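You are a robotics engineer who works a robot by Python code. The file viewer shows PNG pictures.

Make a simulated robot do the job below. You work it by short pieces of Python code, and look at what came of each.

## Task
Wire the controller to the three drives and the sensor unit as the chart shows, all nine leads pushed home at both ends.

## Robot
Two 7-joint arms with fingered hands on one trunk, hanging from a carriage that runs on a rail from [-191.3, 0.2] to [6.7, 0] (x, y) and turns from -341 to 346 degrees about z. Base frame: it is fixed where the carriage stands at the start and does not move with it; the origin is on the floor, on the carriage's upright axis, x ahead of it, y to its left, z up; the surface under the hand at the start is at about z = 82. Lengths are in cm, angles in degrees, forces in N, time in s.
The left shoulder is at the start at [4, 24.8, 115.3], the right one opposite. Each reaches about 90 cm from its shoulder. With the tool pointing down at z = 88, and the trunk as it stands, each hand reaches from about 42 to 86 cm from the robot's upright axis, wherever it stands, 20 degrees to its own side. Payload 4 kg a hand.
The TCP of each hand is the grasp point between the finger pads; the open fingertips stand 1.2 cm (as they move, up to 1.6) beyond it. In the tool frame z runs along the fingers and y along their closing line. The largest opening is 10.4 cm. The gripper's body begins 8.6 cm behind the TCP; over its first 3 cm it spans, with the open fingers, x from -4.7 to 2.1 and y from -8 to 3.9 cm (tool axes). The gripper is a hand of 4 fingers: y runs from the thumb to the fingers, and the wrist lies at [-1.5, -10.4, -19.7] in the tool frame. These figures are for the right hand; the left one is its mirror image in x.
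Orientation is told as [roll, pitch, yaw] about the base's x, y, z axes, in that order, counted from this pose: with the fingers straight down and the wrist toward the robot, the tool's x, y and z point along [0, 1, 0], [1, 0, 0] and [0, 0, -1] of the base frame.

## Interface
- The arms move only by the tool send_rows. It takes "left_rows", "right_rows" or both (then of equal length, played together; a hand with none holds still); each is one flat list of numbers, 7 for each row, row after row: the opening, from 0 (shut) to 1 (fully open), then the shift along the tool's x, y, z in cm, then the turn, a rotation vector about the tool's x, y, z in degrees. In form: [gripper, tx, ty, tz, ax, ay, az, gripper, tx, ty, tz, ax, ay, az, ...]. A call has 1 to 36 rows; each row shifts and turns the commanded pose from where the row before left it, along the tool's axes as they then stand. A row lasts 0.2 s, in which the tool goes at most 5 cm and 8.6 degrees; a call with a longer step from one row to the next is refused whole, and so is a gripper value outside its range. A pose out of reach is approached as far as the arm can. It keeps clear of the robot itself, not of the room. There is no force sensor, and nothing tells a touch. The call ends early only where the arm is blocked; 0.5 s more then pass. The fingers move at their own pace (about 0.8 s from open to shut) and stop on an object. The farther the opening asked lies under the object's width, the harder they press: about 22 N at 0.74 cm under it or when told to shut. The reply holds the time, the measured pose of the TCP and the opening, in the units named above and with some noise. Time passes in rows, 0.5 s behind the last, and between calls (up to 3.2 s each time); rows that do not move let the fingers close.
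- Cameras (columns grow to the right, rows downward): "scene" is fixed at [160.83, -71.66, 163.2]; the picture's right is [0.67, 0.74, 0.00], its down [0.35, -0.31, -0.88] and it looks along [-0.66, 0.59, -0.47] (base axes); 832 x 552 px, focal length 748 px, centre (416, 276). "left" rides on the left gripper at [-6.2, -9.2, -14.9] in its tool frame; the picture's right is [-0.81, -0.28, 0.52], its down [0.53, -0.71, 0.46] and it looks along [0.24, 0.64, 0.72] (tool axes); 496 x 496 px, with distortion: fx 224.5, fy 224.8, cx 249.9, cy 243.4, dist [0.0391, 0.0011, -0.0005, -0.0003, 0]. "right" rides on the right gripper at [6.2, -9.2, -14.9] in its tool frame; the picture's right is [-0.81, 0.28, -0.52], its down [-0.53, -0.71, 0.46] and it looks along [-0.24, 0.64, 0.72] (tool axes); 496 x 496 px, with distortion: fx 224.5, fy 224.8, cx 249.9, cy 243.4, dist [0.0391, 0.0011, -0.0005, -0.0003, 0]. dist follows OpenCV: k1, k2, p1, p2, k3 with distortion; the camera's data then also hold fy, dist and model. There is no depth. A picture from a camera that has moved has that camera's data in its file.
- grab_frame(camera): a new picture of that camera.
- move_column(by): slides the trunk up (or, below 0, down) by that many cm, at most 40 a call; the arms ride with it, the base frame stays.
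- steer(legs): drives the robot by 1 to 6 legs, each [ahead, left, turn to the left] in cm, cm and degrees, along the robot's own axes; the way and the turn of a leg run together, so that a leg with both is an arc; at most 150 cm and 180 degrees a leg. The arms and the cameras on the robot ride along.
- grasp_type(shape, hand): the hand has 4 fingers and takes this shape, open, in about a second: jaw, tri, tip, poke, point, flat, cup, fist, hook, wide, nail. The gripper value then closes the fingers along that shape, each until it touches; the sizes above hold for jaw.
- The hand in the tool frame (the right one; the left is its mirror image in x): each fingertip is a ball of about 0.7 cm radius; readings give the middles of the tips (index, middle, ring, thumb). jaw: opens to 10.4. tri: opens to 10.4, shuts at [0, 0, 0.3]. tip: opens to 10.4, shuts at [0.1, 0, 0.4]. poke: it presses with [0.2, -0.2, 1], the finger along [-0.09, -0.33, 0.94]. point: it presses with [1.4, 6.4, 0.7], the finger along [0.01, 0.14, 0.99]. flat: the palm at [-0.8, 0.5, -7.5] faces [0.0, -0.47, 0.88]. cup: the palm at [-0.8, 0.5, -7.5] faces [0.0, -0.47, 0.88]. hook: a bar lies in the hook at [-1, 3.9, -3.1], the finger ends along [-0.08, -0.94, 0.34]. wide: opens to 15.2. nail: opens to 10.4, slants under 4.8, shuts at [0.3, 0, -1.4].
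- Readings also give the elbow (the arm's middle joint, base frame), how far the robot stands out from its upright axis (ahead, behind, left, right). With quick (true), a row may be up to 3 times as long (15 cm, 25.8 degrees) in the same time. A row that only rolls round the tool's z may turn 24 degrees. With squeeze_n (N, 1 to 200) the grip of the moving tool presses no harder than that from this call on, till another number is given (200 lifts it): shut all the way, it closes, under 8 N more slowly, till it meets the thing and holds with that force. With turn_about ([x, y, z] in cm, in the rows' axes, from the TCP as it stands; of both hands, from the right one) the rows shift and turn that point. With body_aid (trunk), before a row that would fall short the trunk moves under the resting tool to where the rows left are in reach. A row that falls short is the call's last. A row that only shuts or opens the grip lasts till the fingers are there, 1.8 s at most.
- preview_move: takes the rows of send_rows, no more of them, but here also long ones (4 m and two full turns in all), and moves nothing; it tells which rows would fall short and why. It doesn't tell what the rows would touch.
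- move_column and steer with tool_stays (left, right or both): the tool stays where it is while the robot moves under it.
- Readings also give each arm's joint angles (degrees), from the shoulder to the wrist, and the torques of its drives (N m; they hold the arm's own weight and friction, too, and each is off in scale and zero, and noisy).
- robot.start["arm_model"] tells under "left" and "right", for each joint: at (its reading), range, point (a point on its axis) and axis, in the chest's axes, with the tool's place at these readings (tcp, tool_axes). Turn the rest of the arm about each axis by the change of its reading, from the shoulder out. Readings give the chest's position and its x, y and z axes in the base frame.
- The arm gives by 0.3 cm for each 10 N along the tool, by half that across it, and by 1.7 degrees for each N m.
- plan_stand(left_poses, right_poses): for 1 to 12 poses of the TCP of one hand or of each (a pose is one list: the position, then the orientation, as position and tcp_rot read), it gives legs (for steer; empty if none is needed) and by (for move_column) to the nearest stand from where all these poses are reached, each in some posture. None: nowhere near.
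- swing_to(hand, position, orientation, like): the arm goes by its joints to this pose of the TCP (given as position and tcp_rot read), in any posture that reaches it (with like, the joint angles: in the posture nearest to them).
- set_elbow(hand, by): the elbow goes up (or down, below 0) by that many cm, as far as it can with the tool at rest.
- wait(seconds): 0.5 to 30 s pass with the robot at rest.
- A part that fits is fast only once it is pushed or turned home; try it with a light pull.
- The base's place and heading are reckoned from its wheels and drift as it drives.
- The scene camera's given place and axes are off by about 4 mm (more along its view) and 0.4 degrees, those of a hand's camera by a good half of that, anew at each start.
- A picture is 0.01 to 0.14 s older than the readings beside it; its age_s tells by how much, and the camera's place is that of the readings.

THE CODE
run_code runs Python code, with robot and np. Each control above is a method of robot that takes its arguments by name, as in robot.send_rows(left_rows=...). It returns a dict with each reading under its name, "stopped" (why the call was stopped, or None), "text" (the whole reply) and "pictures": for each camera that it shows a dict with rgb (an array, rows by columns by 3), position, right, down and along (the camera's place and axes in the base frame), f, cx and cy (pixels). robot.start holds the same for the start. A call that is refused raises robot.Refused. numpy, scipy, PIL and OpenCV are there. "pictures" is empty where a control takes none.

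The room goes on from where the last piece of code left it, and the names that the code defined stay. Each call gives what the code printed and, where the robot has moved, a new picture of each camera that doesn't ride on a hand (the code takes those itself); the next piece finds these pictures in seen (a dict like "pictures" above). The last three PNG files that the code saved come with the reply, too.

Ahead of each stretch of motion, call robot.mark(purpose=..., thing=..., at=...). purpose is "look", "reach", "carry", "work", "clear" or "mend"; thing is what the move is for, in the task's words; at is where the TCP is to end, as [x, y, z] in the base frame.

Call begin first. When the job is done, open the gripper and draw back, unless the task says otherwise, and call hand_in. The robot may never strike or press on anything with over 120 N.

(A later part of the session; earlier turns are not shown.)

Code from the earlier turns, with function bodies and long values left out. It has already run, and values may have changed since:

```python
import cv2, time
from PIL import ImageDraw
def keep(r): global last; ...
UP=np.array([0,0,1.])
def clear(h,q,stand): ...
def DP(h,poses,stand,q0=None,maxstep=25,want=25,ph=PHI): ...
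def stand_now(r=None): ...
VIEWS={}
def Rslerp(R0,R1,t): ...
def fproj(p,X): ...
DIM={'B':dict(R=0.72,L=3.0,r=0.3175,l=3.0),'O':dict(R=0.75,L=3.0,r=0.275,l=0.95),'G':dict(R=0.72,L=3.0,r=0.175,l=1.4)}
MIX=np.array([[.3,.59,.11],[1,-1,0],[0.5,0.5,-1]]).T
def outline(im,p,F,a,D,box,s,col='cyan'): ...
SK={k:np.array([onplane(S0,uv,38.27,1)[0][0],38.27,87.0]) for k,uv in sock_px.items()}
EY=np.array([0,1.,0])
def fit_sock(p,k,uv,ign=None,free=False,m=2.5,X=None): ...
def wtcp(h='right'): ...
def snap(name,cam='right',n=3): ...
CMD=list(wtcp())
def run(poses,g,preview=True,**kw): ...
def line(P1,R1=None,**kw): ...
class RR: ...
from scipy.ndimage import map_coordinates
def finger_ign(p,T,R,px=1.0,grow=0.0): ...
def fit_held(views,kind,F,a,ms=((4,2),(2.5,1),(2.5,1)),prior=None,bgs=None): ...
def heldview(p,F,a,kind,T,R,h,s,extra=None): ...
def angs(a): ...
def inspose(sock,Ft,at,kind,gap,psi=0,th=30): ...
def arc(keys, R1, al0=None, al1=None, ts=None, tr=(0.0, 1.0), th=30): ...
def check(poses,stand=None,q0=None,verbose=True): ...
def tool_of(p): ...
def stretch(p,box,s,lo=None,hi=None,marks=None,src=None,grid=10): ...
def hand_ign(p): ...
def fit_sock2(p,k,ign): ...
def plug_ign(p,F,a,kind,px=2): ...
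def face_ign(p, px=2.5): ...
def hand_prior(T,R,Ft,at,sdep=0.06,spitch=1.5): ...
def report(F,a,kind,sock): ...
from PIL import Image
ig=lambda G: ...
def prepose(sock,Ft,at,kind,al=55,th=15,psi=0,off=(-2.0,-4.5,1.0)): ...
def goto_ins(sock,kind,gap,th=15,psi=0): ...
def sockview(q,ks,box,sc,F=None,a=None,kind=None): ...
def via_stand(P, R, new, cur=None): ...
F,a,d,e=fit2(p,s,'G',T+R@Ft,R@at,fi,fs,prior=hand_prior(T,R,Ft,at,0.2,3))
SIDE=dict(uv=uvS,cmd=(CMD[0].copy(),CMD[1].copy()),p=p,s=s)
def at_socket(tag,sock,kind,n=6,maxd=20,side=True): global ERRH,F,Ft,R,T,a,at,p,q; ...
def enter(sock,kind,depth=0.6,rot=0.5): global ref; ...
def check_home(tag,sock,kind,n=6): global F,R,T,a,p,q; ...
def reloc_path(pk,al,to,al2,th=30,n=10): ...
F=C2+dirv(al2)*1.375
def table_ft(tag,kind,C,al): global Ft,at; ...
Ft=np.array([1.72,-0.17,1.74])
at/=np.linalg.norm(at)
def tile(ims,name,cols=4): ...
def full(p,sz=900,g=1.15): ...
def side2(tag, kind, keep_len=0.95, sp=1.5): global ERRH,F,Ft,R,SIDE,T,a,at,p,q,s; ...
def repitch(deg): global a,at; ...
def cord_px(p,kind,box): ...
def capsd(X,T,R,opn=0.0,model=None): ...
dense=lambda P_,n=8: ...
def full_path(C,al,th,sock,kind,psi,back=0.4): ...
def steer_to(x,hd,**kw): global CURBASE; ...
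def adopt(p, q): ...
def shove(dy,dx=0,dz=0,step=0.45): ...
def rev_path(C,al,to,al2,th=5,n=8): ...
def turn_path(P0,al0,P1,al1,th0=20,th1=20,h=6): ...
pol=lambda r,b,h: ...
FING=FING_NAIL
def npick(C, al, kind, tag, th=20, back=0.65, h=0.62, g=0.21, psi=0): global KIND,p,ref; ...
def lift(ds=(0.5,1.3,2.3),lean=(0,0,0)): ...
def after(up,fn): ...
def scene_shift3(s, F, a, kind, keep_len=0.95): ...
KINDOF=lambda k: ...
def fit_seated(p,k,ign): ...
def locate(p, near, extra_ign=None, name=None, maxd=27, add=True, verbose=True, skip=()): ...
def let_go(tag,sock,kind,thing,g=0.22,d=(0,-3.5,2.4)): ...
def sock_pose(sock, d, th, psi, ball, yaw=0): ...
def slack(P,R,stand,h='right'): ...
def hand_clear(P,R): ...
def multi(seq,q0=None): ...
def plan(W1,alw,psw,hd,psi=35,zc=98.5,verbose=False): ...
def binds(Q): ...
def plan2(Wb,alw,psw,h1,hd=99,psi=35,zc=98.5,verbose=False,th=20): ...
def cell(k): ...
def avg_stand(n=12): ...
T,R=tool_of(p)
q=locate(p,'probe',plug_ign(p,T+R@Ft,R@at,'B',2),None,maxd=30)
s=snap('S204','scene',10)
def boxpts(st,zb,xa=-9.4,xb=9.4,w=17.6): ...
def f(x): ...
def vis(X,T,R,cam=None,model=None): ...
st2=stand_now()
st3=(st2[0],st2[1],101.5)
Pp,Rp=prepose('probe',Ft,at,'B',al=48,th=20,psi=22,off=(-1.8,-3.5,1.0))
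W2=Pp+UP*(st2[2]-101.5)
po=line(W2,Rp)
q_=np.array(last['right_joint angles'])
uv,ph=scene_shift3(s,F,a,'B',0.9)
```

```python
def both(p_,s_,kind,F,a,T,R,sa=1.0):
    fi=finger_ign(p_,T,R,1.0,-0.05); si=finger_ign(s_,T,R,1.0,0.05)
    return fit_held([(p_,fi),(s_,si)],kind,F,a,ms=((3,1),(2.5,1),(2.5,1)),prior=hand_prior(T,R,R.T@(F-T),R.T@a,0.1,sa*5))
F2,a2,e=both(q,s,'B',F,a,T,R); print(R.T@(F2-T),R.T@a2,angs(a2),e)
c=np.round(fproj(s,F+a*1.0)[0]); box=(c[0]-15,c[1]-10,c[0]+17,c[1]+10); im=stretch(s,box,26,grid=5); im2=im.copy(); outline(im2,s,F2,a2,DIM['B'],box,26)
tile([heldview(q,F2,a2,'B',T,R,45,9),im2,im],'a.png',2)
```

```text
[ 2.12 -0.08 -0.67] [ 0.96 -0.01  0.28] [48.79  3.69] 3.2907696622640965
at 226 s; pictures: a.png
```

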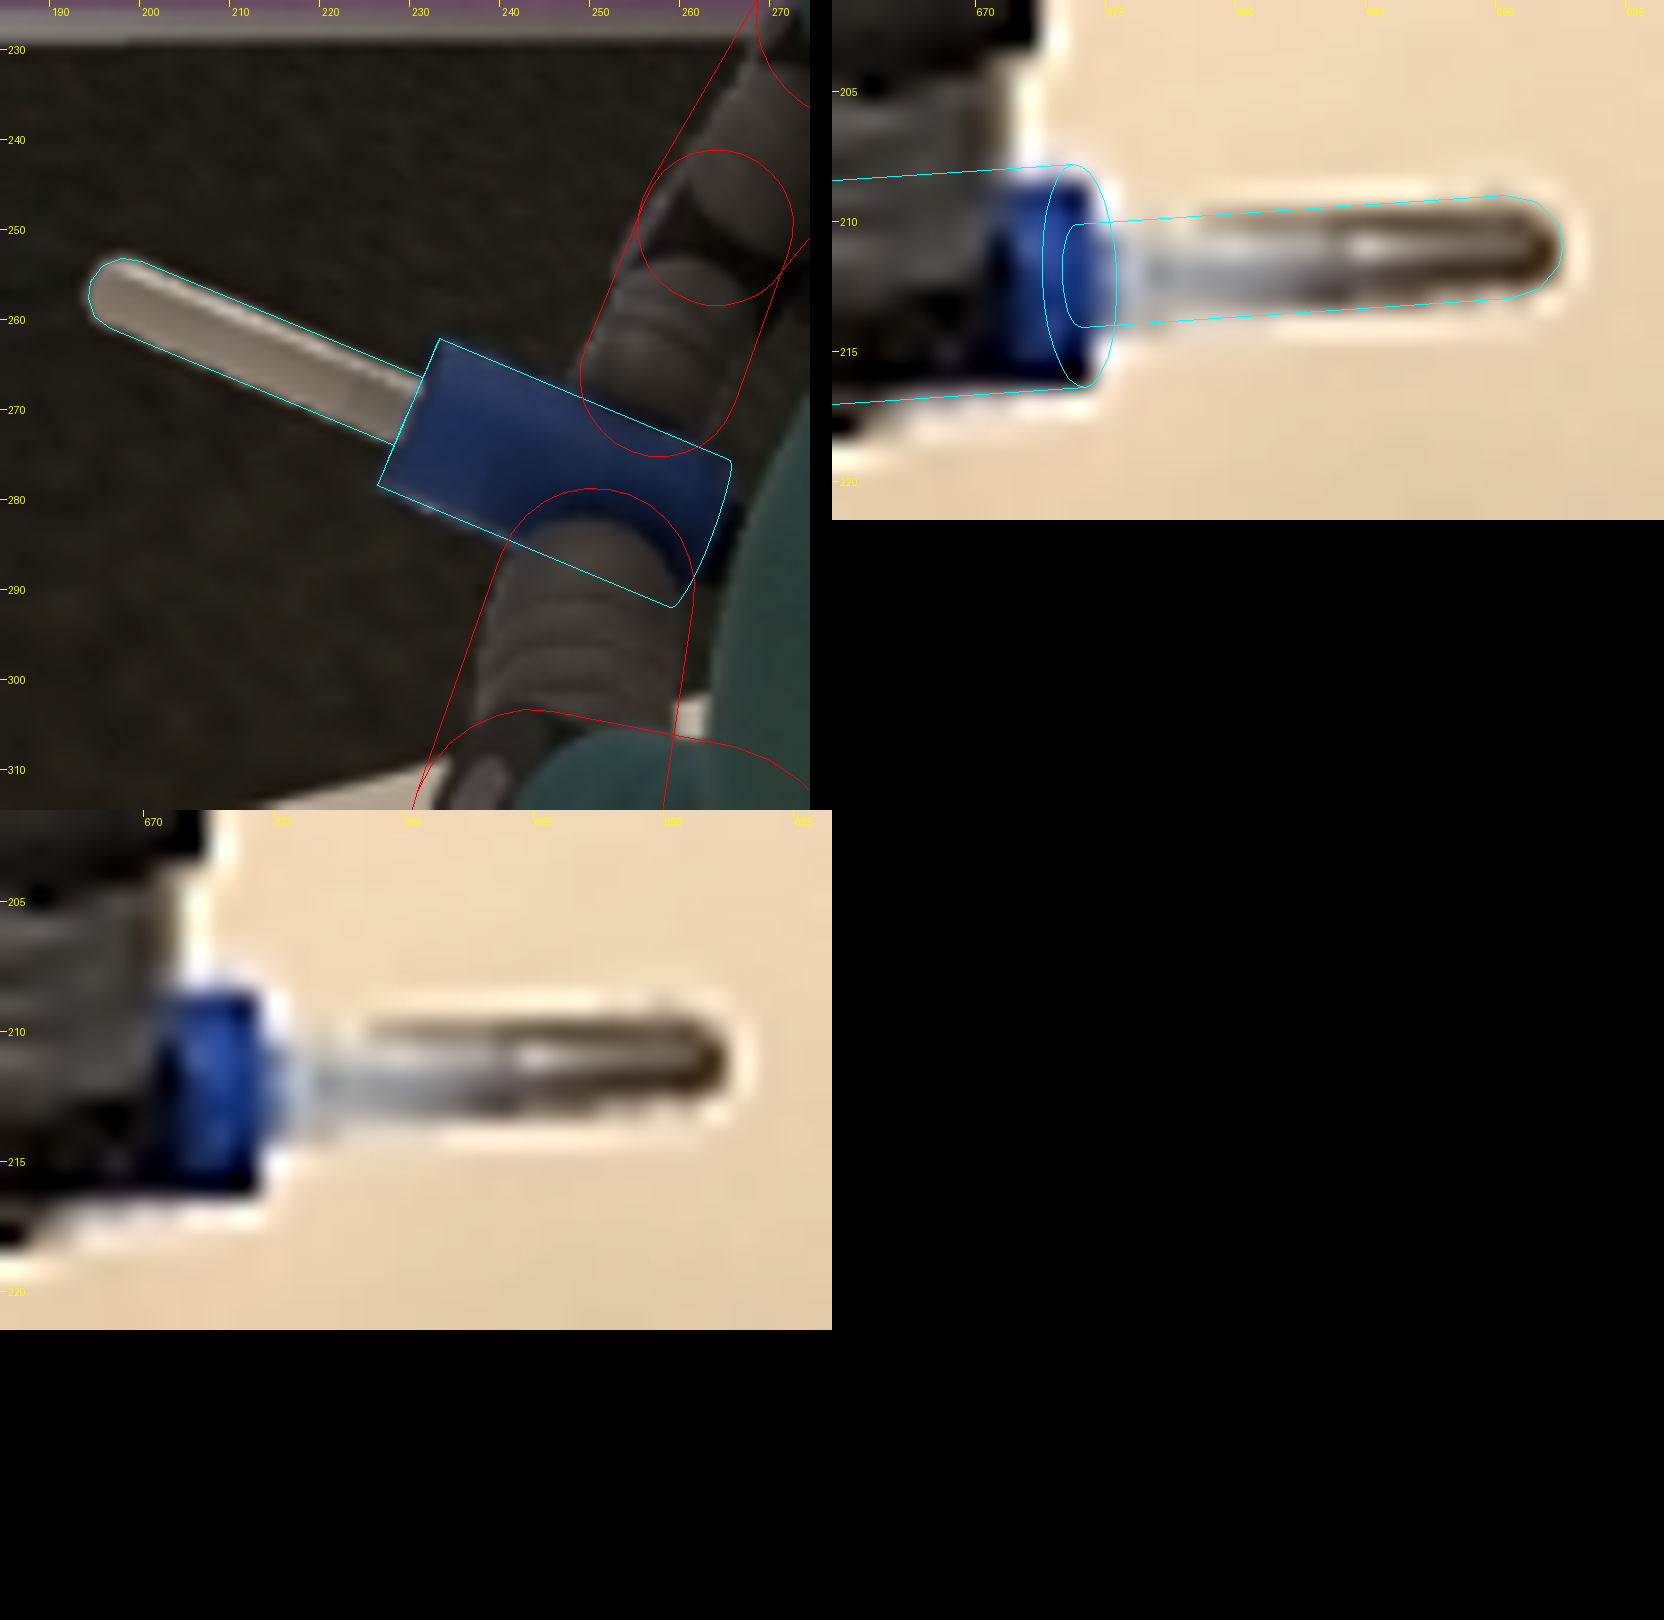

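```python
Ft,at=R.T@(F2-T),R.T@a2; SIDE['Ft']=Ft.copy(); SIDE['uv']=fproj(s,F2)[0]; st2=stand_now()
for sock in ('probe','cam'):
    for zc in (106.5,104):
        st3=(st2[0],st2[1],zc)
        for ps in (15,20,25,30):
            Pi,Ri=inspose(sock,Ft,at,'B',-1.5,ps,20); P0_,R0_=CMD[0]-UP*(st2[2]-zc),CMD[1]; Pa=Pi-EY*2.3
            po=[(P0_+(Pa-P0_)*t,Rslerp(R0_,Ri,t)) for t in np.linspace(0,1,8)]+[(Pi,Ri)]
            r=DP('right',po,st3,np.array(last['right_joint angles']))
            print(sock,zc,ps,'slack %.1f'%slack(Pi,Ri,st3),'hand',hand_clear(Pi,Ri)[[6,7,8,9,10,11,12]].round(1),'vis pin %.1f'%vis(Pa+Ri@(Ft+at*2.8),Pa,Ri),None if r is None else (binds(r[1]),np.round(np.min([clear('right',q_,st3) for q_ in r[1]],0),1)))
```

```text
probe 106.5 15 slack -1.1 hand [3.  3.  3.7 4.2 2.7 4.3 6.2] vis pin -0.4 None
probe 106.5 20 slack -0.1 hand [3.  3.  3.7 4.1 1.4 4.  5.6] vis pin -0.6 None
probe 106.5 25 slack 0.8 hand [3.  3.  3.7 4.1 0.3 3.4 5. ] vis pin -0.7 ('j5@0:14', array([ 3.6,  0.3, 25.5]))
probe 106.5 30 slack 1.4 hand [ 3.   3.   3.7  4.2 -0.7  3.   4.7] vis pin -0.7 ('j5@0:14', array([ 3.2, -0.7, 25.5]))
probe 104 15 slack -0.9 hand [3.  3.  3.7 4.2 2.7 4.3 6.2] vis pin -0.4 None
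probe 104 20 slack 0.1 hand [3.  3.  3.7 4.1 1.4 4.  5.6] vis pin -0.6 ('j1@8:8', array([ 1.8,  1.5, 23.6]))
probe 104 25 slack 1.0 hand [3.  3.  3.7 4.1 0.3 3.4 5. ] vis pin -0.7 ('j5@0:14', array([ 1.8,  0.3, 25.4]))
probe 104 30 slack 1.7 hand [ 3.   3.   3.7  4.2 -0.7  3.   4.7] vis pin -0.7 ('j5@0:14', array([ 1.6, -0.7, 25.4]))
cam 106.5 15 slack 4.6 hand [3.  3.1 3.7 4.2 2.6 4.1 6.2] vis pin -0.6 ('j5@0:14', array([ 4.2,  2.6, 24.8]))
cam 106.5 20 slack 5.6 hand [3.  3.2 3.7 4.2 1.4 3.5 5.6] vis pin -0.8 ('j5@0:14', array([ 4. ,  1.5, 24.7]))
cam 106.5 25 slack 6.4 hand [3.  3.3 3.7 4.1 0.3 3.1 5. ] vis pin -0.7 ('j5@0:14', array([ 3.6,  0.3, 24.6]))
cam 106.5 30 slack 7.0 hand [ 3.   3.4  3.8  4.1 -0.7  2.8  4.7] vis pin -0.4 ('j5@7:8', array([ 3.2, -0.7, 24.6]))
cam 104 15 slack 4.8 hand [3.  3.1 3.7 4.2 2.6 4.1 6.2] vis pin -0.6 ('j5@0:14', array([ 1.8,  1.8, 24.7]))
cam 104 20 slack 5.8 hand [3.  3.2 3.7 4.2 1.4 3.5 5.6] vis pin -0.8 ('j5@0:14', array([ 1.8,  1.5, 24.5]))
cam 104 25 slack 6.7 hand [3.  3.3 3.7 4.1 0.3 3.1 5. ] vis pin -0.7 ('j5@0:14', array([ 1.8,  0.3, 24.4]))
cam 104 30 slack 7.4 hand [ 3.   3.4  3.8  4.1 -0.7  2.8  4.7] vis pin -0.4 ('j5@7:12', array([ 1.6, -0.7, 24.4]))
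at 226 s; pictures: none, as the robot has not moved
```

```python
robot.mark(purpose='carry',thing='blue lead from controller 8, plug rested in the camera socket to change to the longer grip for the lamp socket',at=[104.2,35,86.5])
z0=last['chest position'][2]; r=keep(robot.move_column(by=-23.5)); print(r['stopped'],r['chest position'],r['right_position'],r['right_fingertips'][0],r['right_fingertips'][3]); 
dz=r['chest position'][2]-z0; CMD[:]=wtcp(); print(CMD[0])
p=snap('R206',n=4); T,R=tool_of(p); ERRH=T-CMD[0]; print(ERRH)
Pi,Ri=goto_ins('cam','B',0.9,th=20,psi=15); print(Pi)
po=arc([(CMD[0]+Pi)/2+[0.3,-1.2,0.5],Pi],Ri,al0=48,al1=90,th=20); c,Q=check(po)
print([round(float(SK['cam'][1]-(P_+R_@(Ft+at*2.95))[1]),1) for P_,R_ in po])
```

```text
None [6.28, -0.03, 106.58] [105.54, 31.82, 91.53] [0.39, 1.04, -1.35] [0.37, -1.3, -1.52]
[105.61  31.66  91.53]
[0.08 0.11 0.05]
[104.48  33.04  85.51]
n 7 cost 230 margin 14 clear arm/hand/trunk [ 4.4   3.76 24.7 ] other arm 42.6 end q [  87.  111. -100.   57. -122.   36. -109.]
[3.4, 3.3, 3.1, 2.7, 2.1, 1.4, 1.0]
at 230 s; pictures: scene
```

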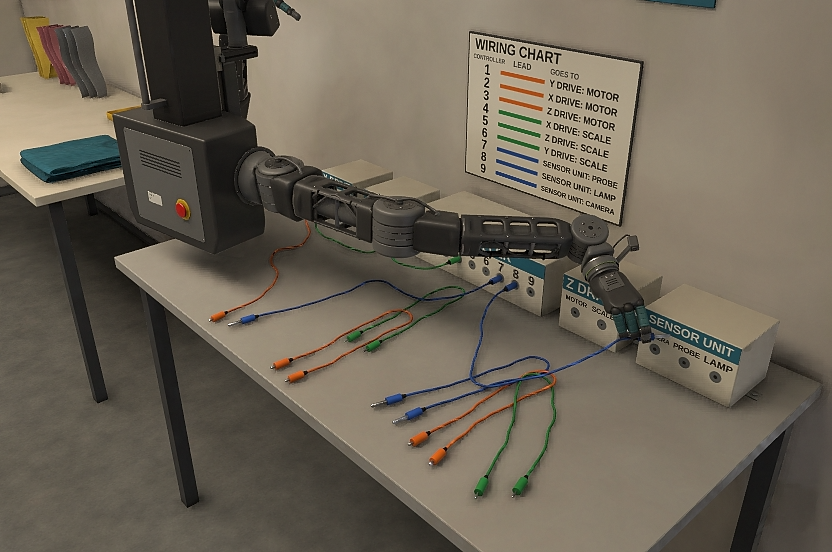

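```python
def side3(tag,sock,kind,maxd=22,sa=1.0,n=6):
    # locate the hand on the sockets, then fit the held plug in the hand and scene views together
    global p,s,q,T,R,F,a,Ft,at,ERRH,SIDE
    p=snap('R'+tag,n=n); s=snap('S'+tag,'scene',12); T,R=tool_of(p)
    q=locate(p,sock,plug_ign(p,T+R@Ft,R@at,kind,2),None,maxd=maxd); T,R=tool_of(q); ERRH=T-CMD[0]
    fi=finger_ign(q,T,R,1.0,-0.05); gi=face_ign(q,1.5); ig=lambda G: fi(G)|gi(G)
    F,a,e=fit_held([(q,ig)],kind,T+R@Ft,R@at,ms=((4,2),(3,1)),prior=hand_prior(T,R,Ft,at,0.03,0.8)); print('was',Ft,at,'hand only',R.T@(F-T),R.T@a)
    si=finger_ign(s,T,R,1.0,0.05)
    F,a,e=fit_held([(q,ig),(s,si)],kind,F,a,ms=((3,1),(2.5,1),(2.5,1)),prior=hand_prior(T,R,R.T@(F-T),R.T@a,0.1,sa*5))
    print('both',R.T@(F-T),R.T@a,angs(a),'%.1f'%e,'T-CMD',ERRH)
    c=np.round(fproj(s,F+a*0.8)[0]); box=(c[0]-15,c[1]-12,c[0]+17,c[1]+12); im=stretch(s,box,20,grid=5); im2=im.copy(); outline(im2,s,F,a,DIM[kind],box,20)
    tile([heldview(q,F,a,kind,T,R,45,7),im2,im],'a.png',3)
    return R.T@(F-T),R.T@a
Fn_,an_=side3('207','cam','B')
```

```text
no socket in view
was [ 2.12 -0.08 -0.67] [ 0.96 -0.01  0.28] hand only [ 2.13 -0.1  -0.66] [ 0.96 -0.02  0.27]
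both [ 2.11 -0.08 -0.63] [ 0.96 -0.01  0.28] [49.16  3.48] 4.9 T-CMD [0.08 0.11 0.05]
at 230 s; pictures: a.png
```

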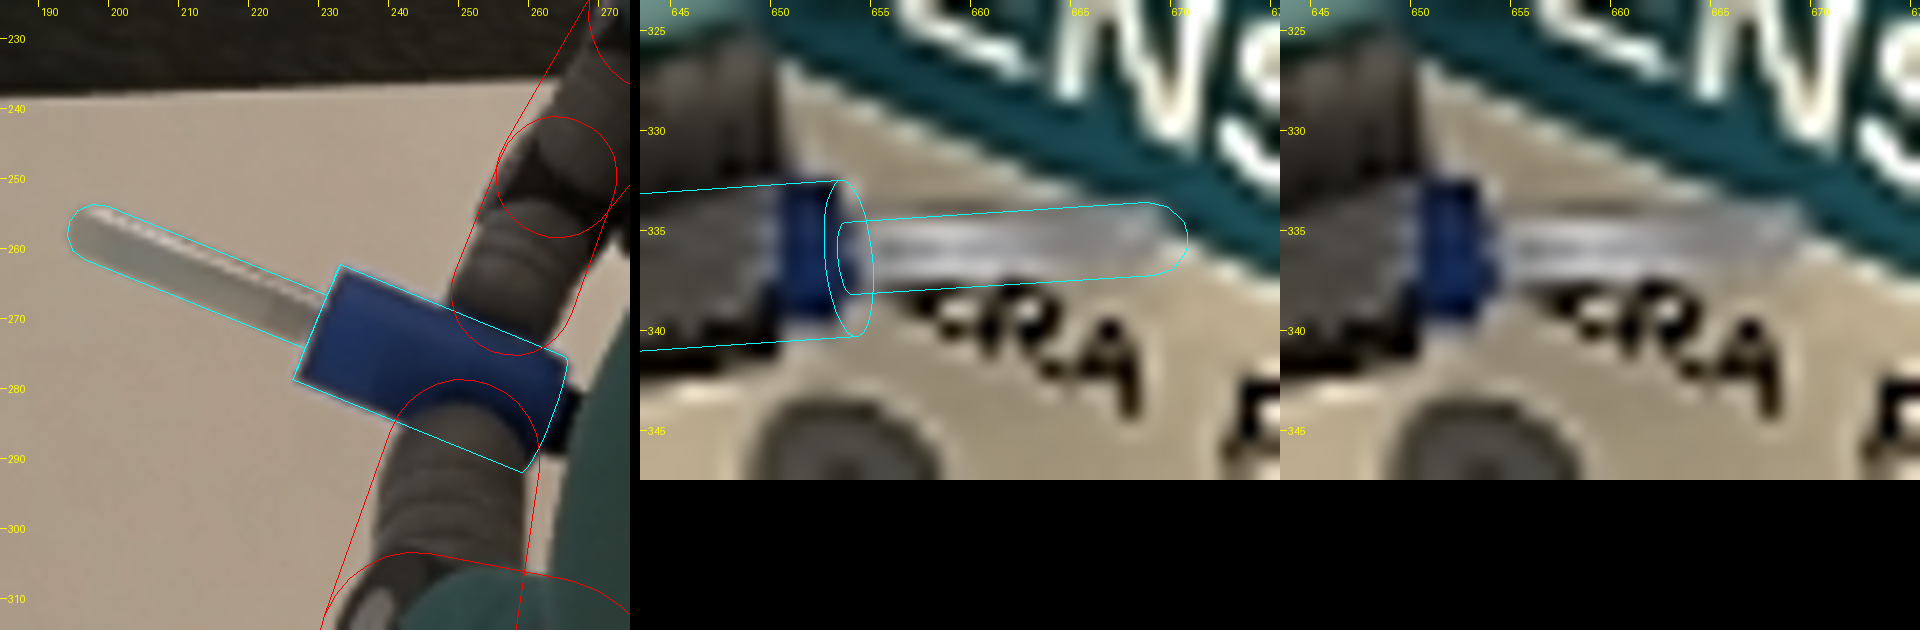

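```python
Ft,at=Fn_,an_; SIDE=dict(uv=fproj(s,F)[0],cmd=(CMD[0].copy(),CMD[1].copy()),p=p,s=s,Ft=Ft.copy())
Pi,Ri=goto_ins('cam','B',0.9,th=20,psi=15)
po=arc([(CMD[0]+Pi)/2+[0.3,-1.2,0.5],Pi],Ri,al0=48,al1=90,th=20)
r=run(po,0); print(last['right_fingertips'][0],last['right_fingertips'][3])
at_socket('208','cam','B',maxd=20)
```

```text
t 231.5 cmd [104.46  33.03  85.54] err [-0.19  0.05 -0.01] [-0.32 -0.27 -0.41] w 0.86 q [101.1, 112.8, -104.1, 57.7, -130.4, 40.9, -110.7] chest [6.27, 0.0, 106.61]
[0.28, 0.91, -1.35] [0.38, -1.37, -1.54]
as read [-0.17  0.01 -0.17]
no socket in view
located [-0.17  0.01 -0.17] [-0.44 -0.44 -0.24]
depth from the side view [-0.07  0.19  0.16  0.09]
was [ 2.13 -0.12 -0.68] [ 0.96 -0.01  0.28]
now [ 2.13 -0.18 -0.68] [ 0.96 -0.02  0.28] 3.4
tip-socket [-0.36 -0.99 -0.25] yaw 0.1 pitch -0.8
at 232 s; pictures: scene, a.png
```

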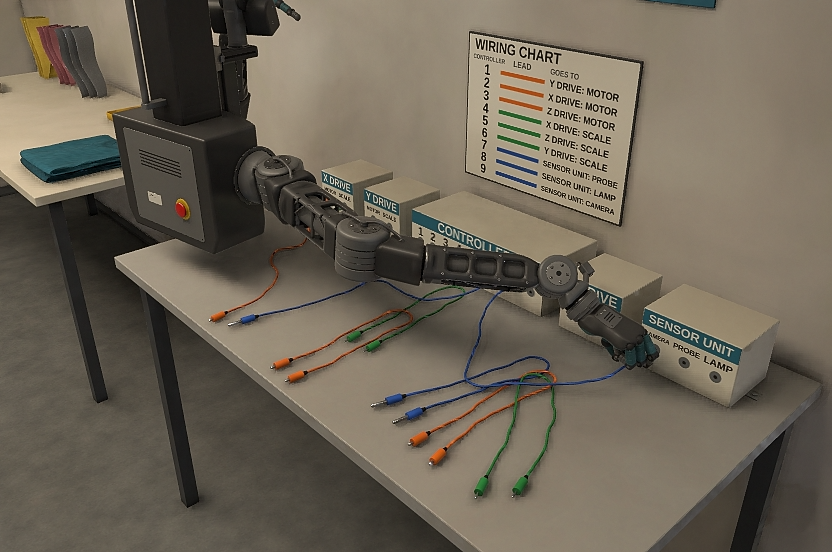

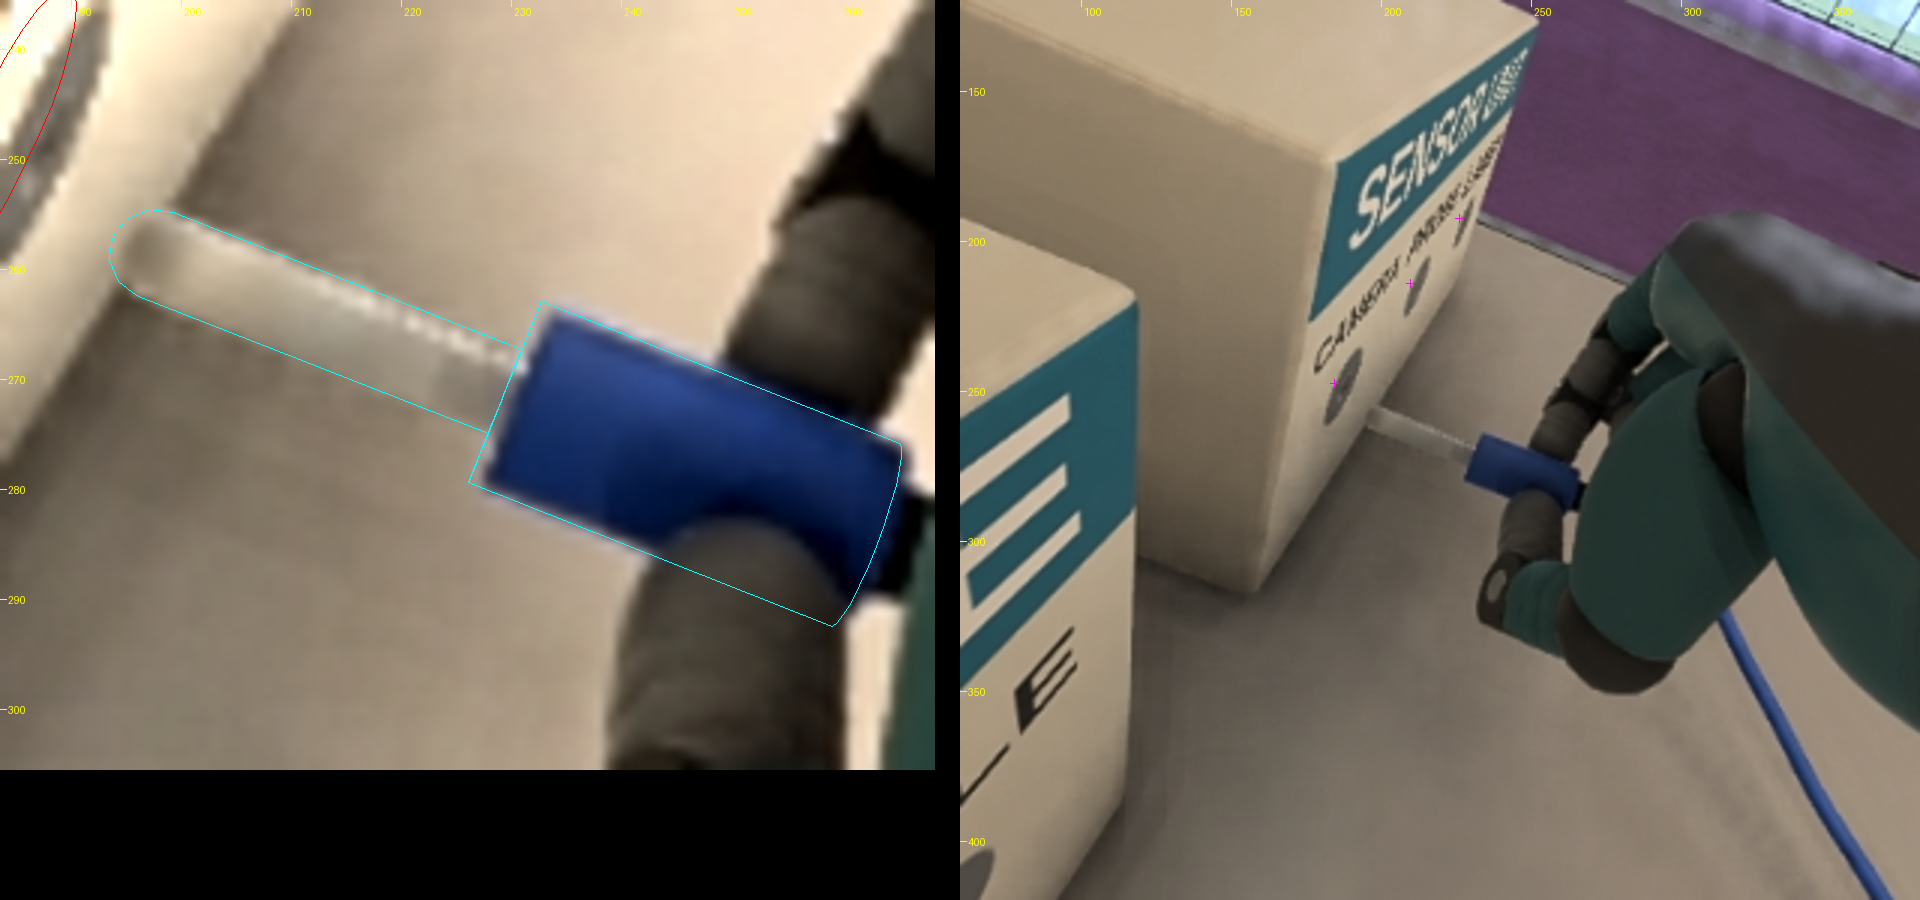

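```python
for k in ('cam','probe','lamp','Zs'):
    try: print(k,fproj(p,SK[k])[0],fit_sock2(p,k,hand_ign(p)))
    except Exception as ex: print(k,ex)
```

```text
cam [184.26 247.18] (array([185.63, 239.7 ]), np.float64(17.692262754720833))
probe [209.77 213.84] (array([206.91, 218.27]), np.float64(14.767554014886716))
lamp [226.01 192.49] (array([228.04, 182.48]), np.float64(23.704130086412416))
Zs [ 27.71 447.  ] (array([ 44.04, 439.45]), np.float64(8.807462648097886))
at 232 s; pictures: none, as the robot has not moved
```

```python
def coarse(p,ks,rng=7):
    # common pixel shift that puts the predicted rings on dark patches with a bright rim
    Y=p['flt']@MIX[:,0]; best=None; ins=[];outs=[]
    for k in ks:
        t=np.linspace(0,2*np.pi,24,endpoint=False); ring=lambda r_: fproj(p,SK[k]+np.c_[np.cos(t),0*t,np.sin(t)]*r_)
        ins.append(np.vstack([ring(0.3),ring(0.7)])); o=ring(1.1); c=fproj(p,SK[k])[0]; outs.append(np.vstack([o+(o-c)/np.linalg.norm(o-c,axis=1)[:,None]*1.8]))
    ins=np.vstack(ins); outs=np.vstack(outs)
    g=lambda U: map_coordinates(Y,[U[:,1],U[:,0]],order=1,mode='nearest').mean()
    sc=[(g(outs+[dx,dy])-g(ins+[dx,dy])-0.15*(dx*dx+dy*dy),dx,dy) for dx in np.arange(-rng,rng+.1,0.5) for dy in np.arange(-rng,rng+.1,0.5)]
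    return np.array(max(sc)[1:])
from scipy.ndimage import map_coordinates
def fit_sock2(p,k,ign):
    uv=fproj(p,SK[k])[0]+coarse(p,[k],6)
    for it in range(2):
        x,e=fit_sock(p,k,uv,ign,m=2.5); uv=x[:2]
    return uv,e
for k in ('cam','probe','lamp'): print(k,coarse(p,[k]),fproj(p,SK[k])[0],fit_sock2(p,k,hand_ign(p)))
```

```text
cam [3.5 0.5] [184.26 247.18] (array([187.51, 248.28]), np.float64(8.002235930173326))
probe [2.  1.5] [209.77 213.84] (array([211.89, 215.13]), np.float64(5.235540476222445))
lamp [1.5 1.5] [226.01 192.49] (array([227.42, 194.07]), np.float64(5.4870321073395525))
at 232 s; pictures: none, as the robot has not moved
```

```python
Ft,at=SIDE['Ft'].copy(),an_.copy()
at_socket('209','cam','B',maxd=20)
s=snap('S209','scene',12)
c=np.round(fproj(s,F+a*1)[0]); box=(c[0]-32,c[1]-24,c[0]+26,c[1]+22); im=stretch(s,box,15,grid=5); im2=im.copy(); outline(im2,s,F,a,DIM['B'],box,15)
d=ImageDraw.Draw(im2)
for tp in np.array(last['right_fingertips']):
    u=fproj(s,T+R@tp)[0]; X_,Y_=(u[0]-box[0]+.5)*15,(u[1]-box[1]+.5)*15; rr=0.72*748/np.linalg.norm(T-s['position'])*15; d.ellipse([X_-rr,Y_-rr,X_+rr,Y_+rr],outline='red')
tile([im2,im],'b.png',2)
```

```text
as read [-0.17  0.01 -0.17]
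located on ['cam', 'probe', 'lamp'] dropped [] shift [-0.22  0.2   0.17  0.01 -0.04 -0.04] sd [0.07 0.02 0.06] res [0.02 0.03 0.23]
located [-0.39  0.21  0.  ] [-0.43 -0.48 -0.29]
depth from the side view [0.22 0.2  0.15 0.06]
was [ 2.06  0.04 -0.44] [ 0.96 -0.01  0.28]
now [ 2.06  0.04 -0.44] [ 0.96 -0.01  0.28] 3.9
tip-socket [-0.28 -0.79 -0.23] yaw -0.3 pitch -0.5
at 232 s; pictures: a.png, b.png
```

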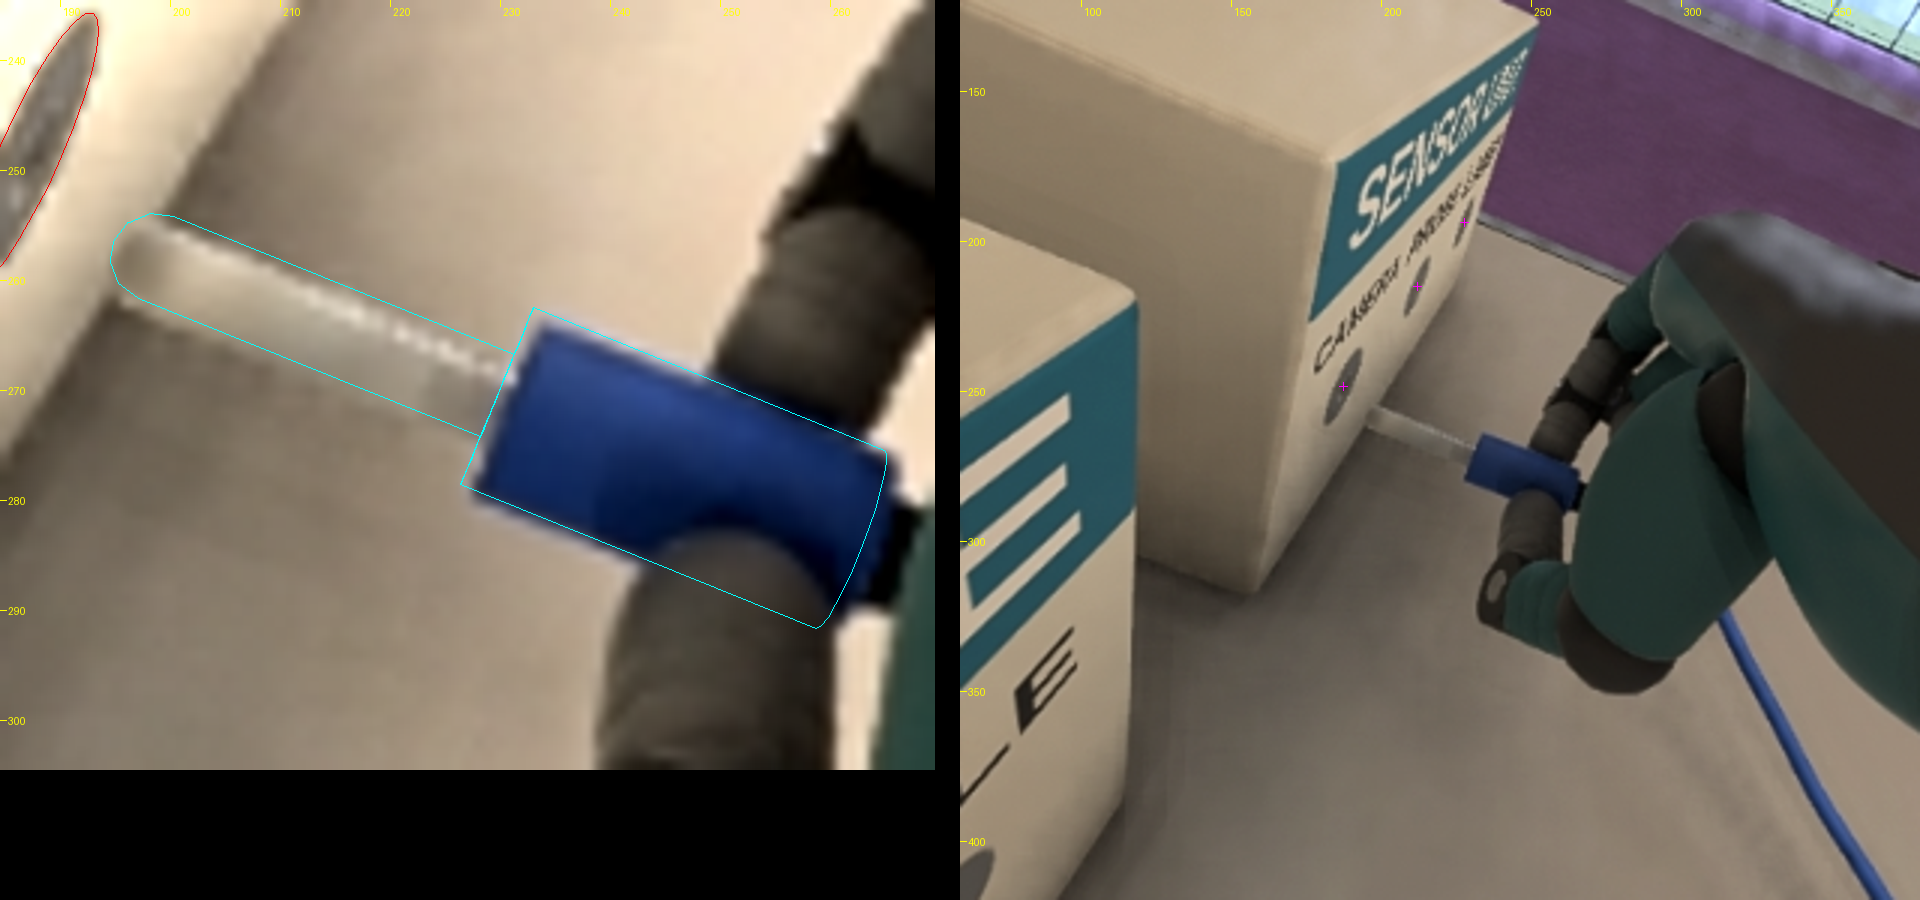

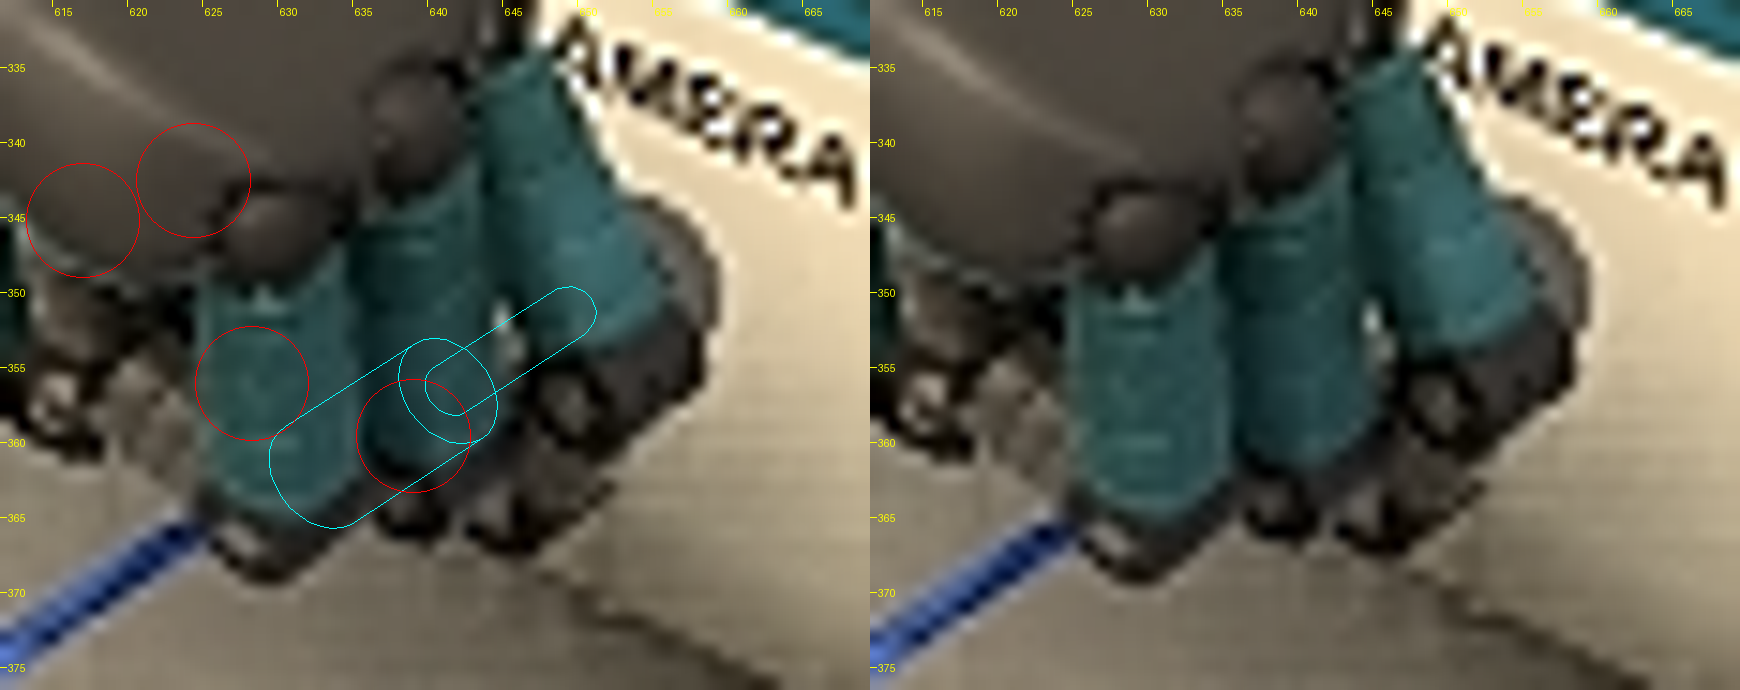

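```python
fi=finger_ign(q,T,R,1.0,-0.05); gi=face_ign(q,1.5); ig=lambda G: fi(G)|gi(G)
F0,a0=SIDE['Ft'].copy(),an_.copy(); v=F0-R.T@(q['position']-T); v/=np.linalg.norm(v)
for dd in (-0.2,-0.1,0,0.1,0.22):
    Fq=F0+v*dd+[0,-0.05,0.02]; F_,a_,e=fit_held([(q,ig)],'B',T+R@Fq,R@a0,ms=((4,2),(3,1),(3,1)),prior=hand_prior(T,R,Fq,a0,0.01,0.3))
    print(dd,R.T@(F_-T),R.T@a_,'%.3f'%e,end=' '); report(F_,a_,'B','cam')
for nm in ('R205','R206','R207'):
    pv=VIEWS[nm]; T_,R_=tool_of(pv); f_=finger_ign(pv,T_,R_,1.0,-0.05); out=[]
    F_,a_,e=fit_held([(pv,f_)],'B',T_+R_@F0,R_@a0,ms=((3,1),(3,1),(3,1)),prior=hand_prior(T_,R_,F0,a0,0.5,0.3)); print(nm,R_.T@(F_-T_),R_.T@a_,e)
```

```text
-0.2 [ 2.12 -0.23 -0.77] [ 0.96 -0.03  0.28] 2.959 tip-socket [-0.69 -0.82 -0.  ] yaw 0.7 pitch -0.8
-0.1 [ 2.1  -0.18 -0.69] [ 0.96 -0.03  0.28] 2.929 tip-socket [-0.62 -0.82 -0.07] yaw 0.8 pitch -0.8
0 [ 2.07 -0.13 -0.61] [ 0.96 -0.03  0.28] 2.920 tip-socket [-0.55 -0.82 -0.14] yaw 0.8 pitch -0.8
0.1 [ 2.09 -0.07 -0.52] [ 0.96 -0.01  0.28] 3.475 tip-socket [-0.41 -0.79 -0.19] yaw -0.3 pitch -0.5
0.22 [ 2.06 -0.01 -0.43] [ 0.96 -0.01  0.28] 3.648 tip-socket [-0.33 -0.79 -0.26] yaw -0.3 pitch -0.5
R205 [ 2.13 -0.1  -0.68] [ 0.96 -0.01  0.28] 2.358284839420939
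R206 [ 2.11 -0.08 -0.63] [ 0.96 -0.01  0.28] 2.5039026291759923
R207 [ 2.11 -0.08 -0.63] [ 0.96 -0.01  0.28] 2.6410937136662853
at 232 s; pictures: none, as the robot has not moved
```

```python
def lsq(f,x0,scale,h=1e-2,nfev=16,fs=12,tol=2e-3):
    x=np.array(x0,float); scale=np.array(scale,float); r=f(x); cost=lambda r:np.sqrt(1+(r/fs)**2).sum(); c=cost(r)
    for it in range(nfev):
        E=np.eye(len(x)); J=np.array([(f(x+h*scale*e)-f(x-h*scale*e))/(2*h) for e in E]).T; w=1/np.sqrt(1+(r/fs)**2)
        H=(J*w[:,None]).T@J; g_=(J*w[:,None]).T@r; best=None
        for lam in (1e-9,1e-2,0.3,3):
            d=-np.linalg.solve(H+lam*np.diag(np.diag(H))+1e-9*np.trace(H)*E,g_)
            for k in (1,2,4,8):
                if abs(d*k).max()>0.4 and k>1: break
                r2=f(x+d*k*scale); c2=cost(r2)
                if c2<(best[0] if best else c): best=(c2,k,r2)
                else: break
            if best is None:
                r2=f(x+d*0.3*scale); c2=cost(r2)
                if c2<c: best=(c2,0.3,r2)
            if best: break
        if best is None: break
        c,k,r=best; x=x+d*k*scale
        if abs(d*k).max()<tol: break
    o=RR(); o.fun=r; o.H=H; o.it=it; return x,o
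F0,a0=SIDE['Ft'].copy(),an_.copy()
for nm,Fq,aq in (('R2012',np.array([2.0,0,-0.54]),np.array([0.94,-0.02,0.34])),('R205',F0,a0),('R207',F0,a0),('R209',F0,a0)):
    pv=VIEWS[nm]; T_,R_=tool_of(pv); f_=finger_ign(pv,T_,R_,1.0,-0.05); aq=aq/np.linalg.norm(aq)
    F_,a_,e=fit_held([(pv,f_ if nm!='R209' else ig)],'B',T_+R_@Fq,R_@aq,ms=((3,1),(3,1),(3,1)),prior=hand_prior(T_,R_,Fq,aq,0.5,0.3)); print(nm,R_.T@(F_-T_),R_.T@a_,e)
from scipy.ndimage import gaussian_filter
def face_img(v,xr,zr=(82,94.2),res=0.05):
    xs=np.arange(xr[0],xr[1],res); zs=np.arange(zr[1],zr[0],-res); X,Z=np.meshgrid(xs,zs); yy=np.interp(X,[3.77,116.15],[SK['Xm'][1],SK['lamp'][1]])
    U=fproj(v,np.c_[X.ravel(),yy.ravel(),Z.ravel()]); return cv2.remap(v['flt'].astype(np.float32),U[:,0].reshape(X.shape).astype(np.float32),U[:,1].reshape(X.shape).astype(np.float32),cv2.INTER_CUBIC)
ims=[Image.fromarray(np.clip(face_img(v_,(81,121))*1.2,0,255).astype(np.uint8)).resize((1600,488)) for v_ in (VIEWS['S200'],q,VIEWS['R204'])]
tile(ims,'a.png',1)
```

```text
R2012 [ 1.93  0.14 -0.33] [ 0.94 -0.02  0.34] 3.0036583600858098
R205 [ 2.17 -0.12 -0.72] [ 0.96 -0.01  0.28] 2.320500272856255
R207 [ 2.01  0.07 -0.4 ] [ 0.96 -0.01  0.28] 2.491336601555928
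R209 [ 2.05 -0.07 -0.53] [ 0.96 -0.03  0.28] 2.937175630929166
at 232 s; pictures: a.png
```

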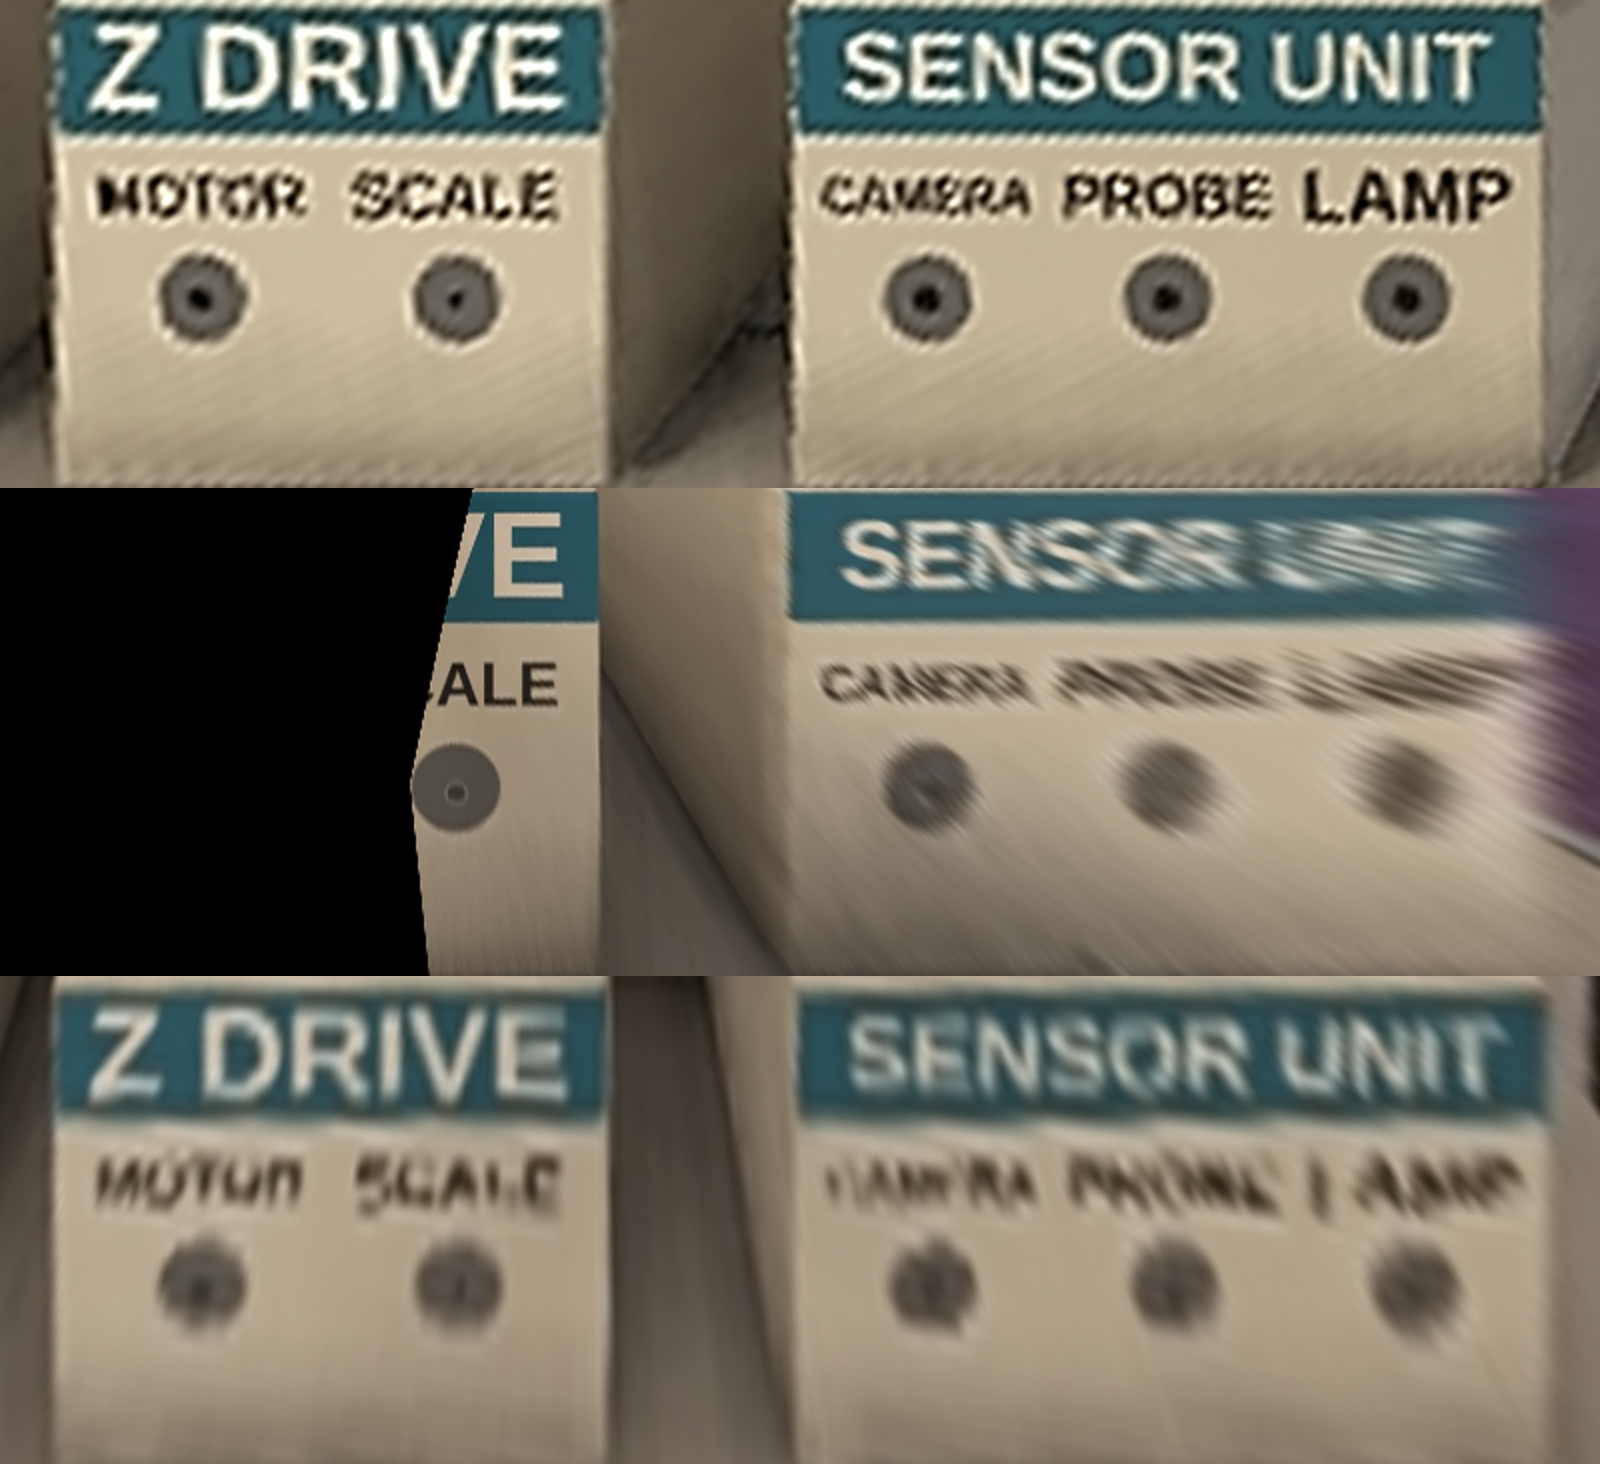

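```python
Fq=F0+v*0.14+[0,-0.05,0.02]; F,a,e=fit_held([(q,ig)],'B',T+R@Fq,R@a0,ms=((4,2),(3,1),(3,1)),prior=hand_prior(T,R,Fq,a0,0.01,0.3)); Ft,at=R.T@(F-T),R.T@a; print(Ft,at,e); report(F,a,'B','cam')
f=enter('cam','B',depth=0.6)
p=snap('R210',n=4); T,R=tool_of(p); q=locate(p,'cam',plug_ign(p,T+R@Ft,R@at,'B',2),None,maxd=20); T,R=tool_of(q); print('T-CMD',T-CMD[0])
fi=finger_ign(q,T,R,1.0,-0.05); gi=face_ign(q,1.5); ig=lambda G: fi(G)|gi(G)
F,a,e=fit_held([(q,ig)],'B',T+R@Ft,R@at,ms=((4,2),(3,1),(3,1)),prior=hand_prior(T,R,Ft,at,0.03,0.8)); print(R.T@(F-T),R.T@a,e); report(F,a,'B','cam')
c=np.round(fproj(q,F)[0]); box=(c[0]-50,c[1]-35,c[0]+40,c[1]+35); tile([stretch(q,box,10),sockview(q,['cam'],box,10,F,a,'B')],'a.png',2)
```

```text
[ 2.04 -0.06 -0.5 ] [ 0.96 -0.03  0.28] 2.9411345949507375
tip-socket [-0.45 -0.83 -0.23] yaw 0.9 pitch -0.8
t 232.8 cmd [104.87  34.47  85.74] err [-0.23 -0.03 -0.11] [ 0.04 -0.09 -0.36] w 0.86 q [101.2, 109.9, -105.0, 54.3, -129.0, 40.3, -110.2] chest [6.27, -0.01, 106.61]
F [-5.58 -2.65  3.87] [[0.28, 0.91, -1.35], [-0.78, -0.16, -5.81], [-2.51, -0.39, -6.48], [0.38, -1.37, -1.54]]
located on ['cam', 'probe'] dropped [] shift [-0.21  0.17  0.   -0.   -0.01 -0.03] sd [0.06 0.01 0.06] res [0.02 0.04]
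T-CMD [-0.28  0.19 -0.11]
[ 2.01 -0.08 -0.51] [ 0.96 -0.05  0.28] 2.5891703554300376
tip-socket [ 0.07  0.54 -0.08] yaw 1.1 pitch -0.1
at 233 s; pictures: scene, a.png
```

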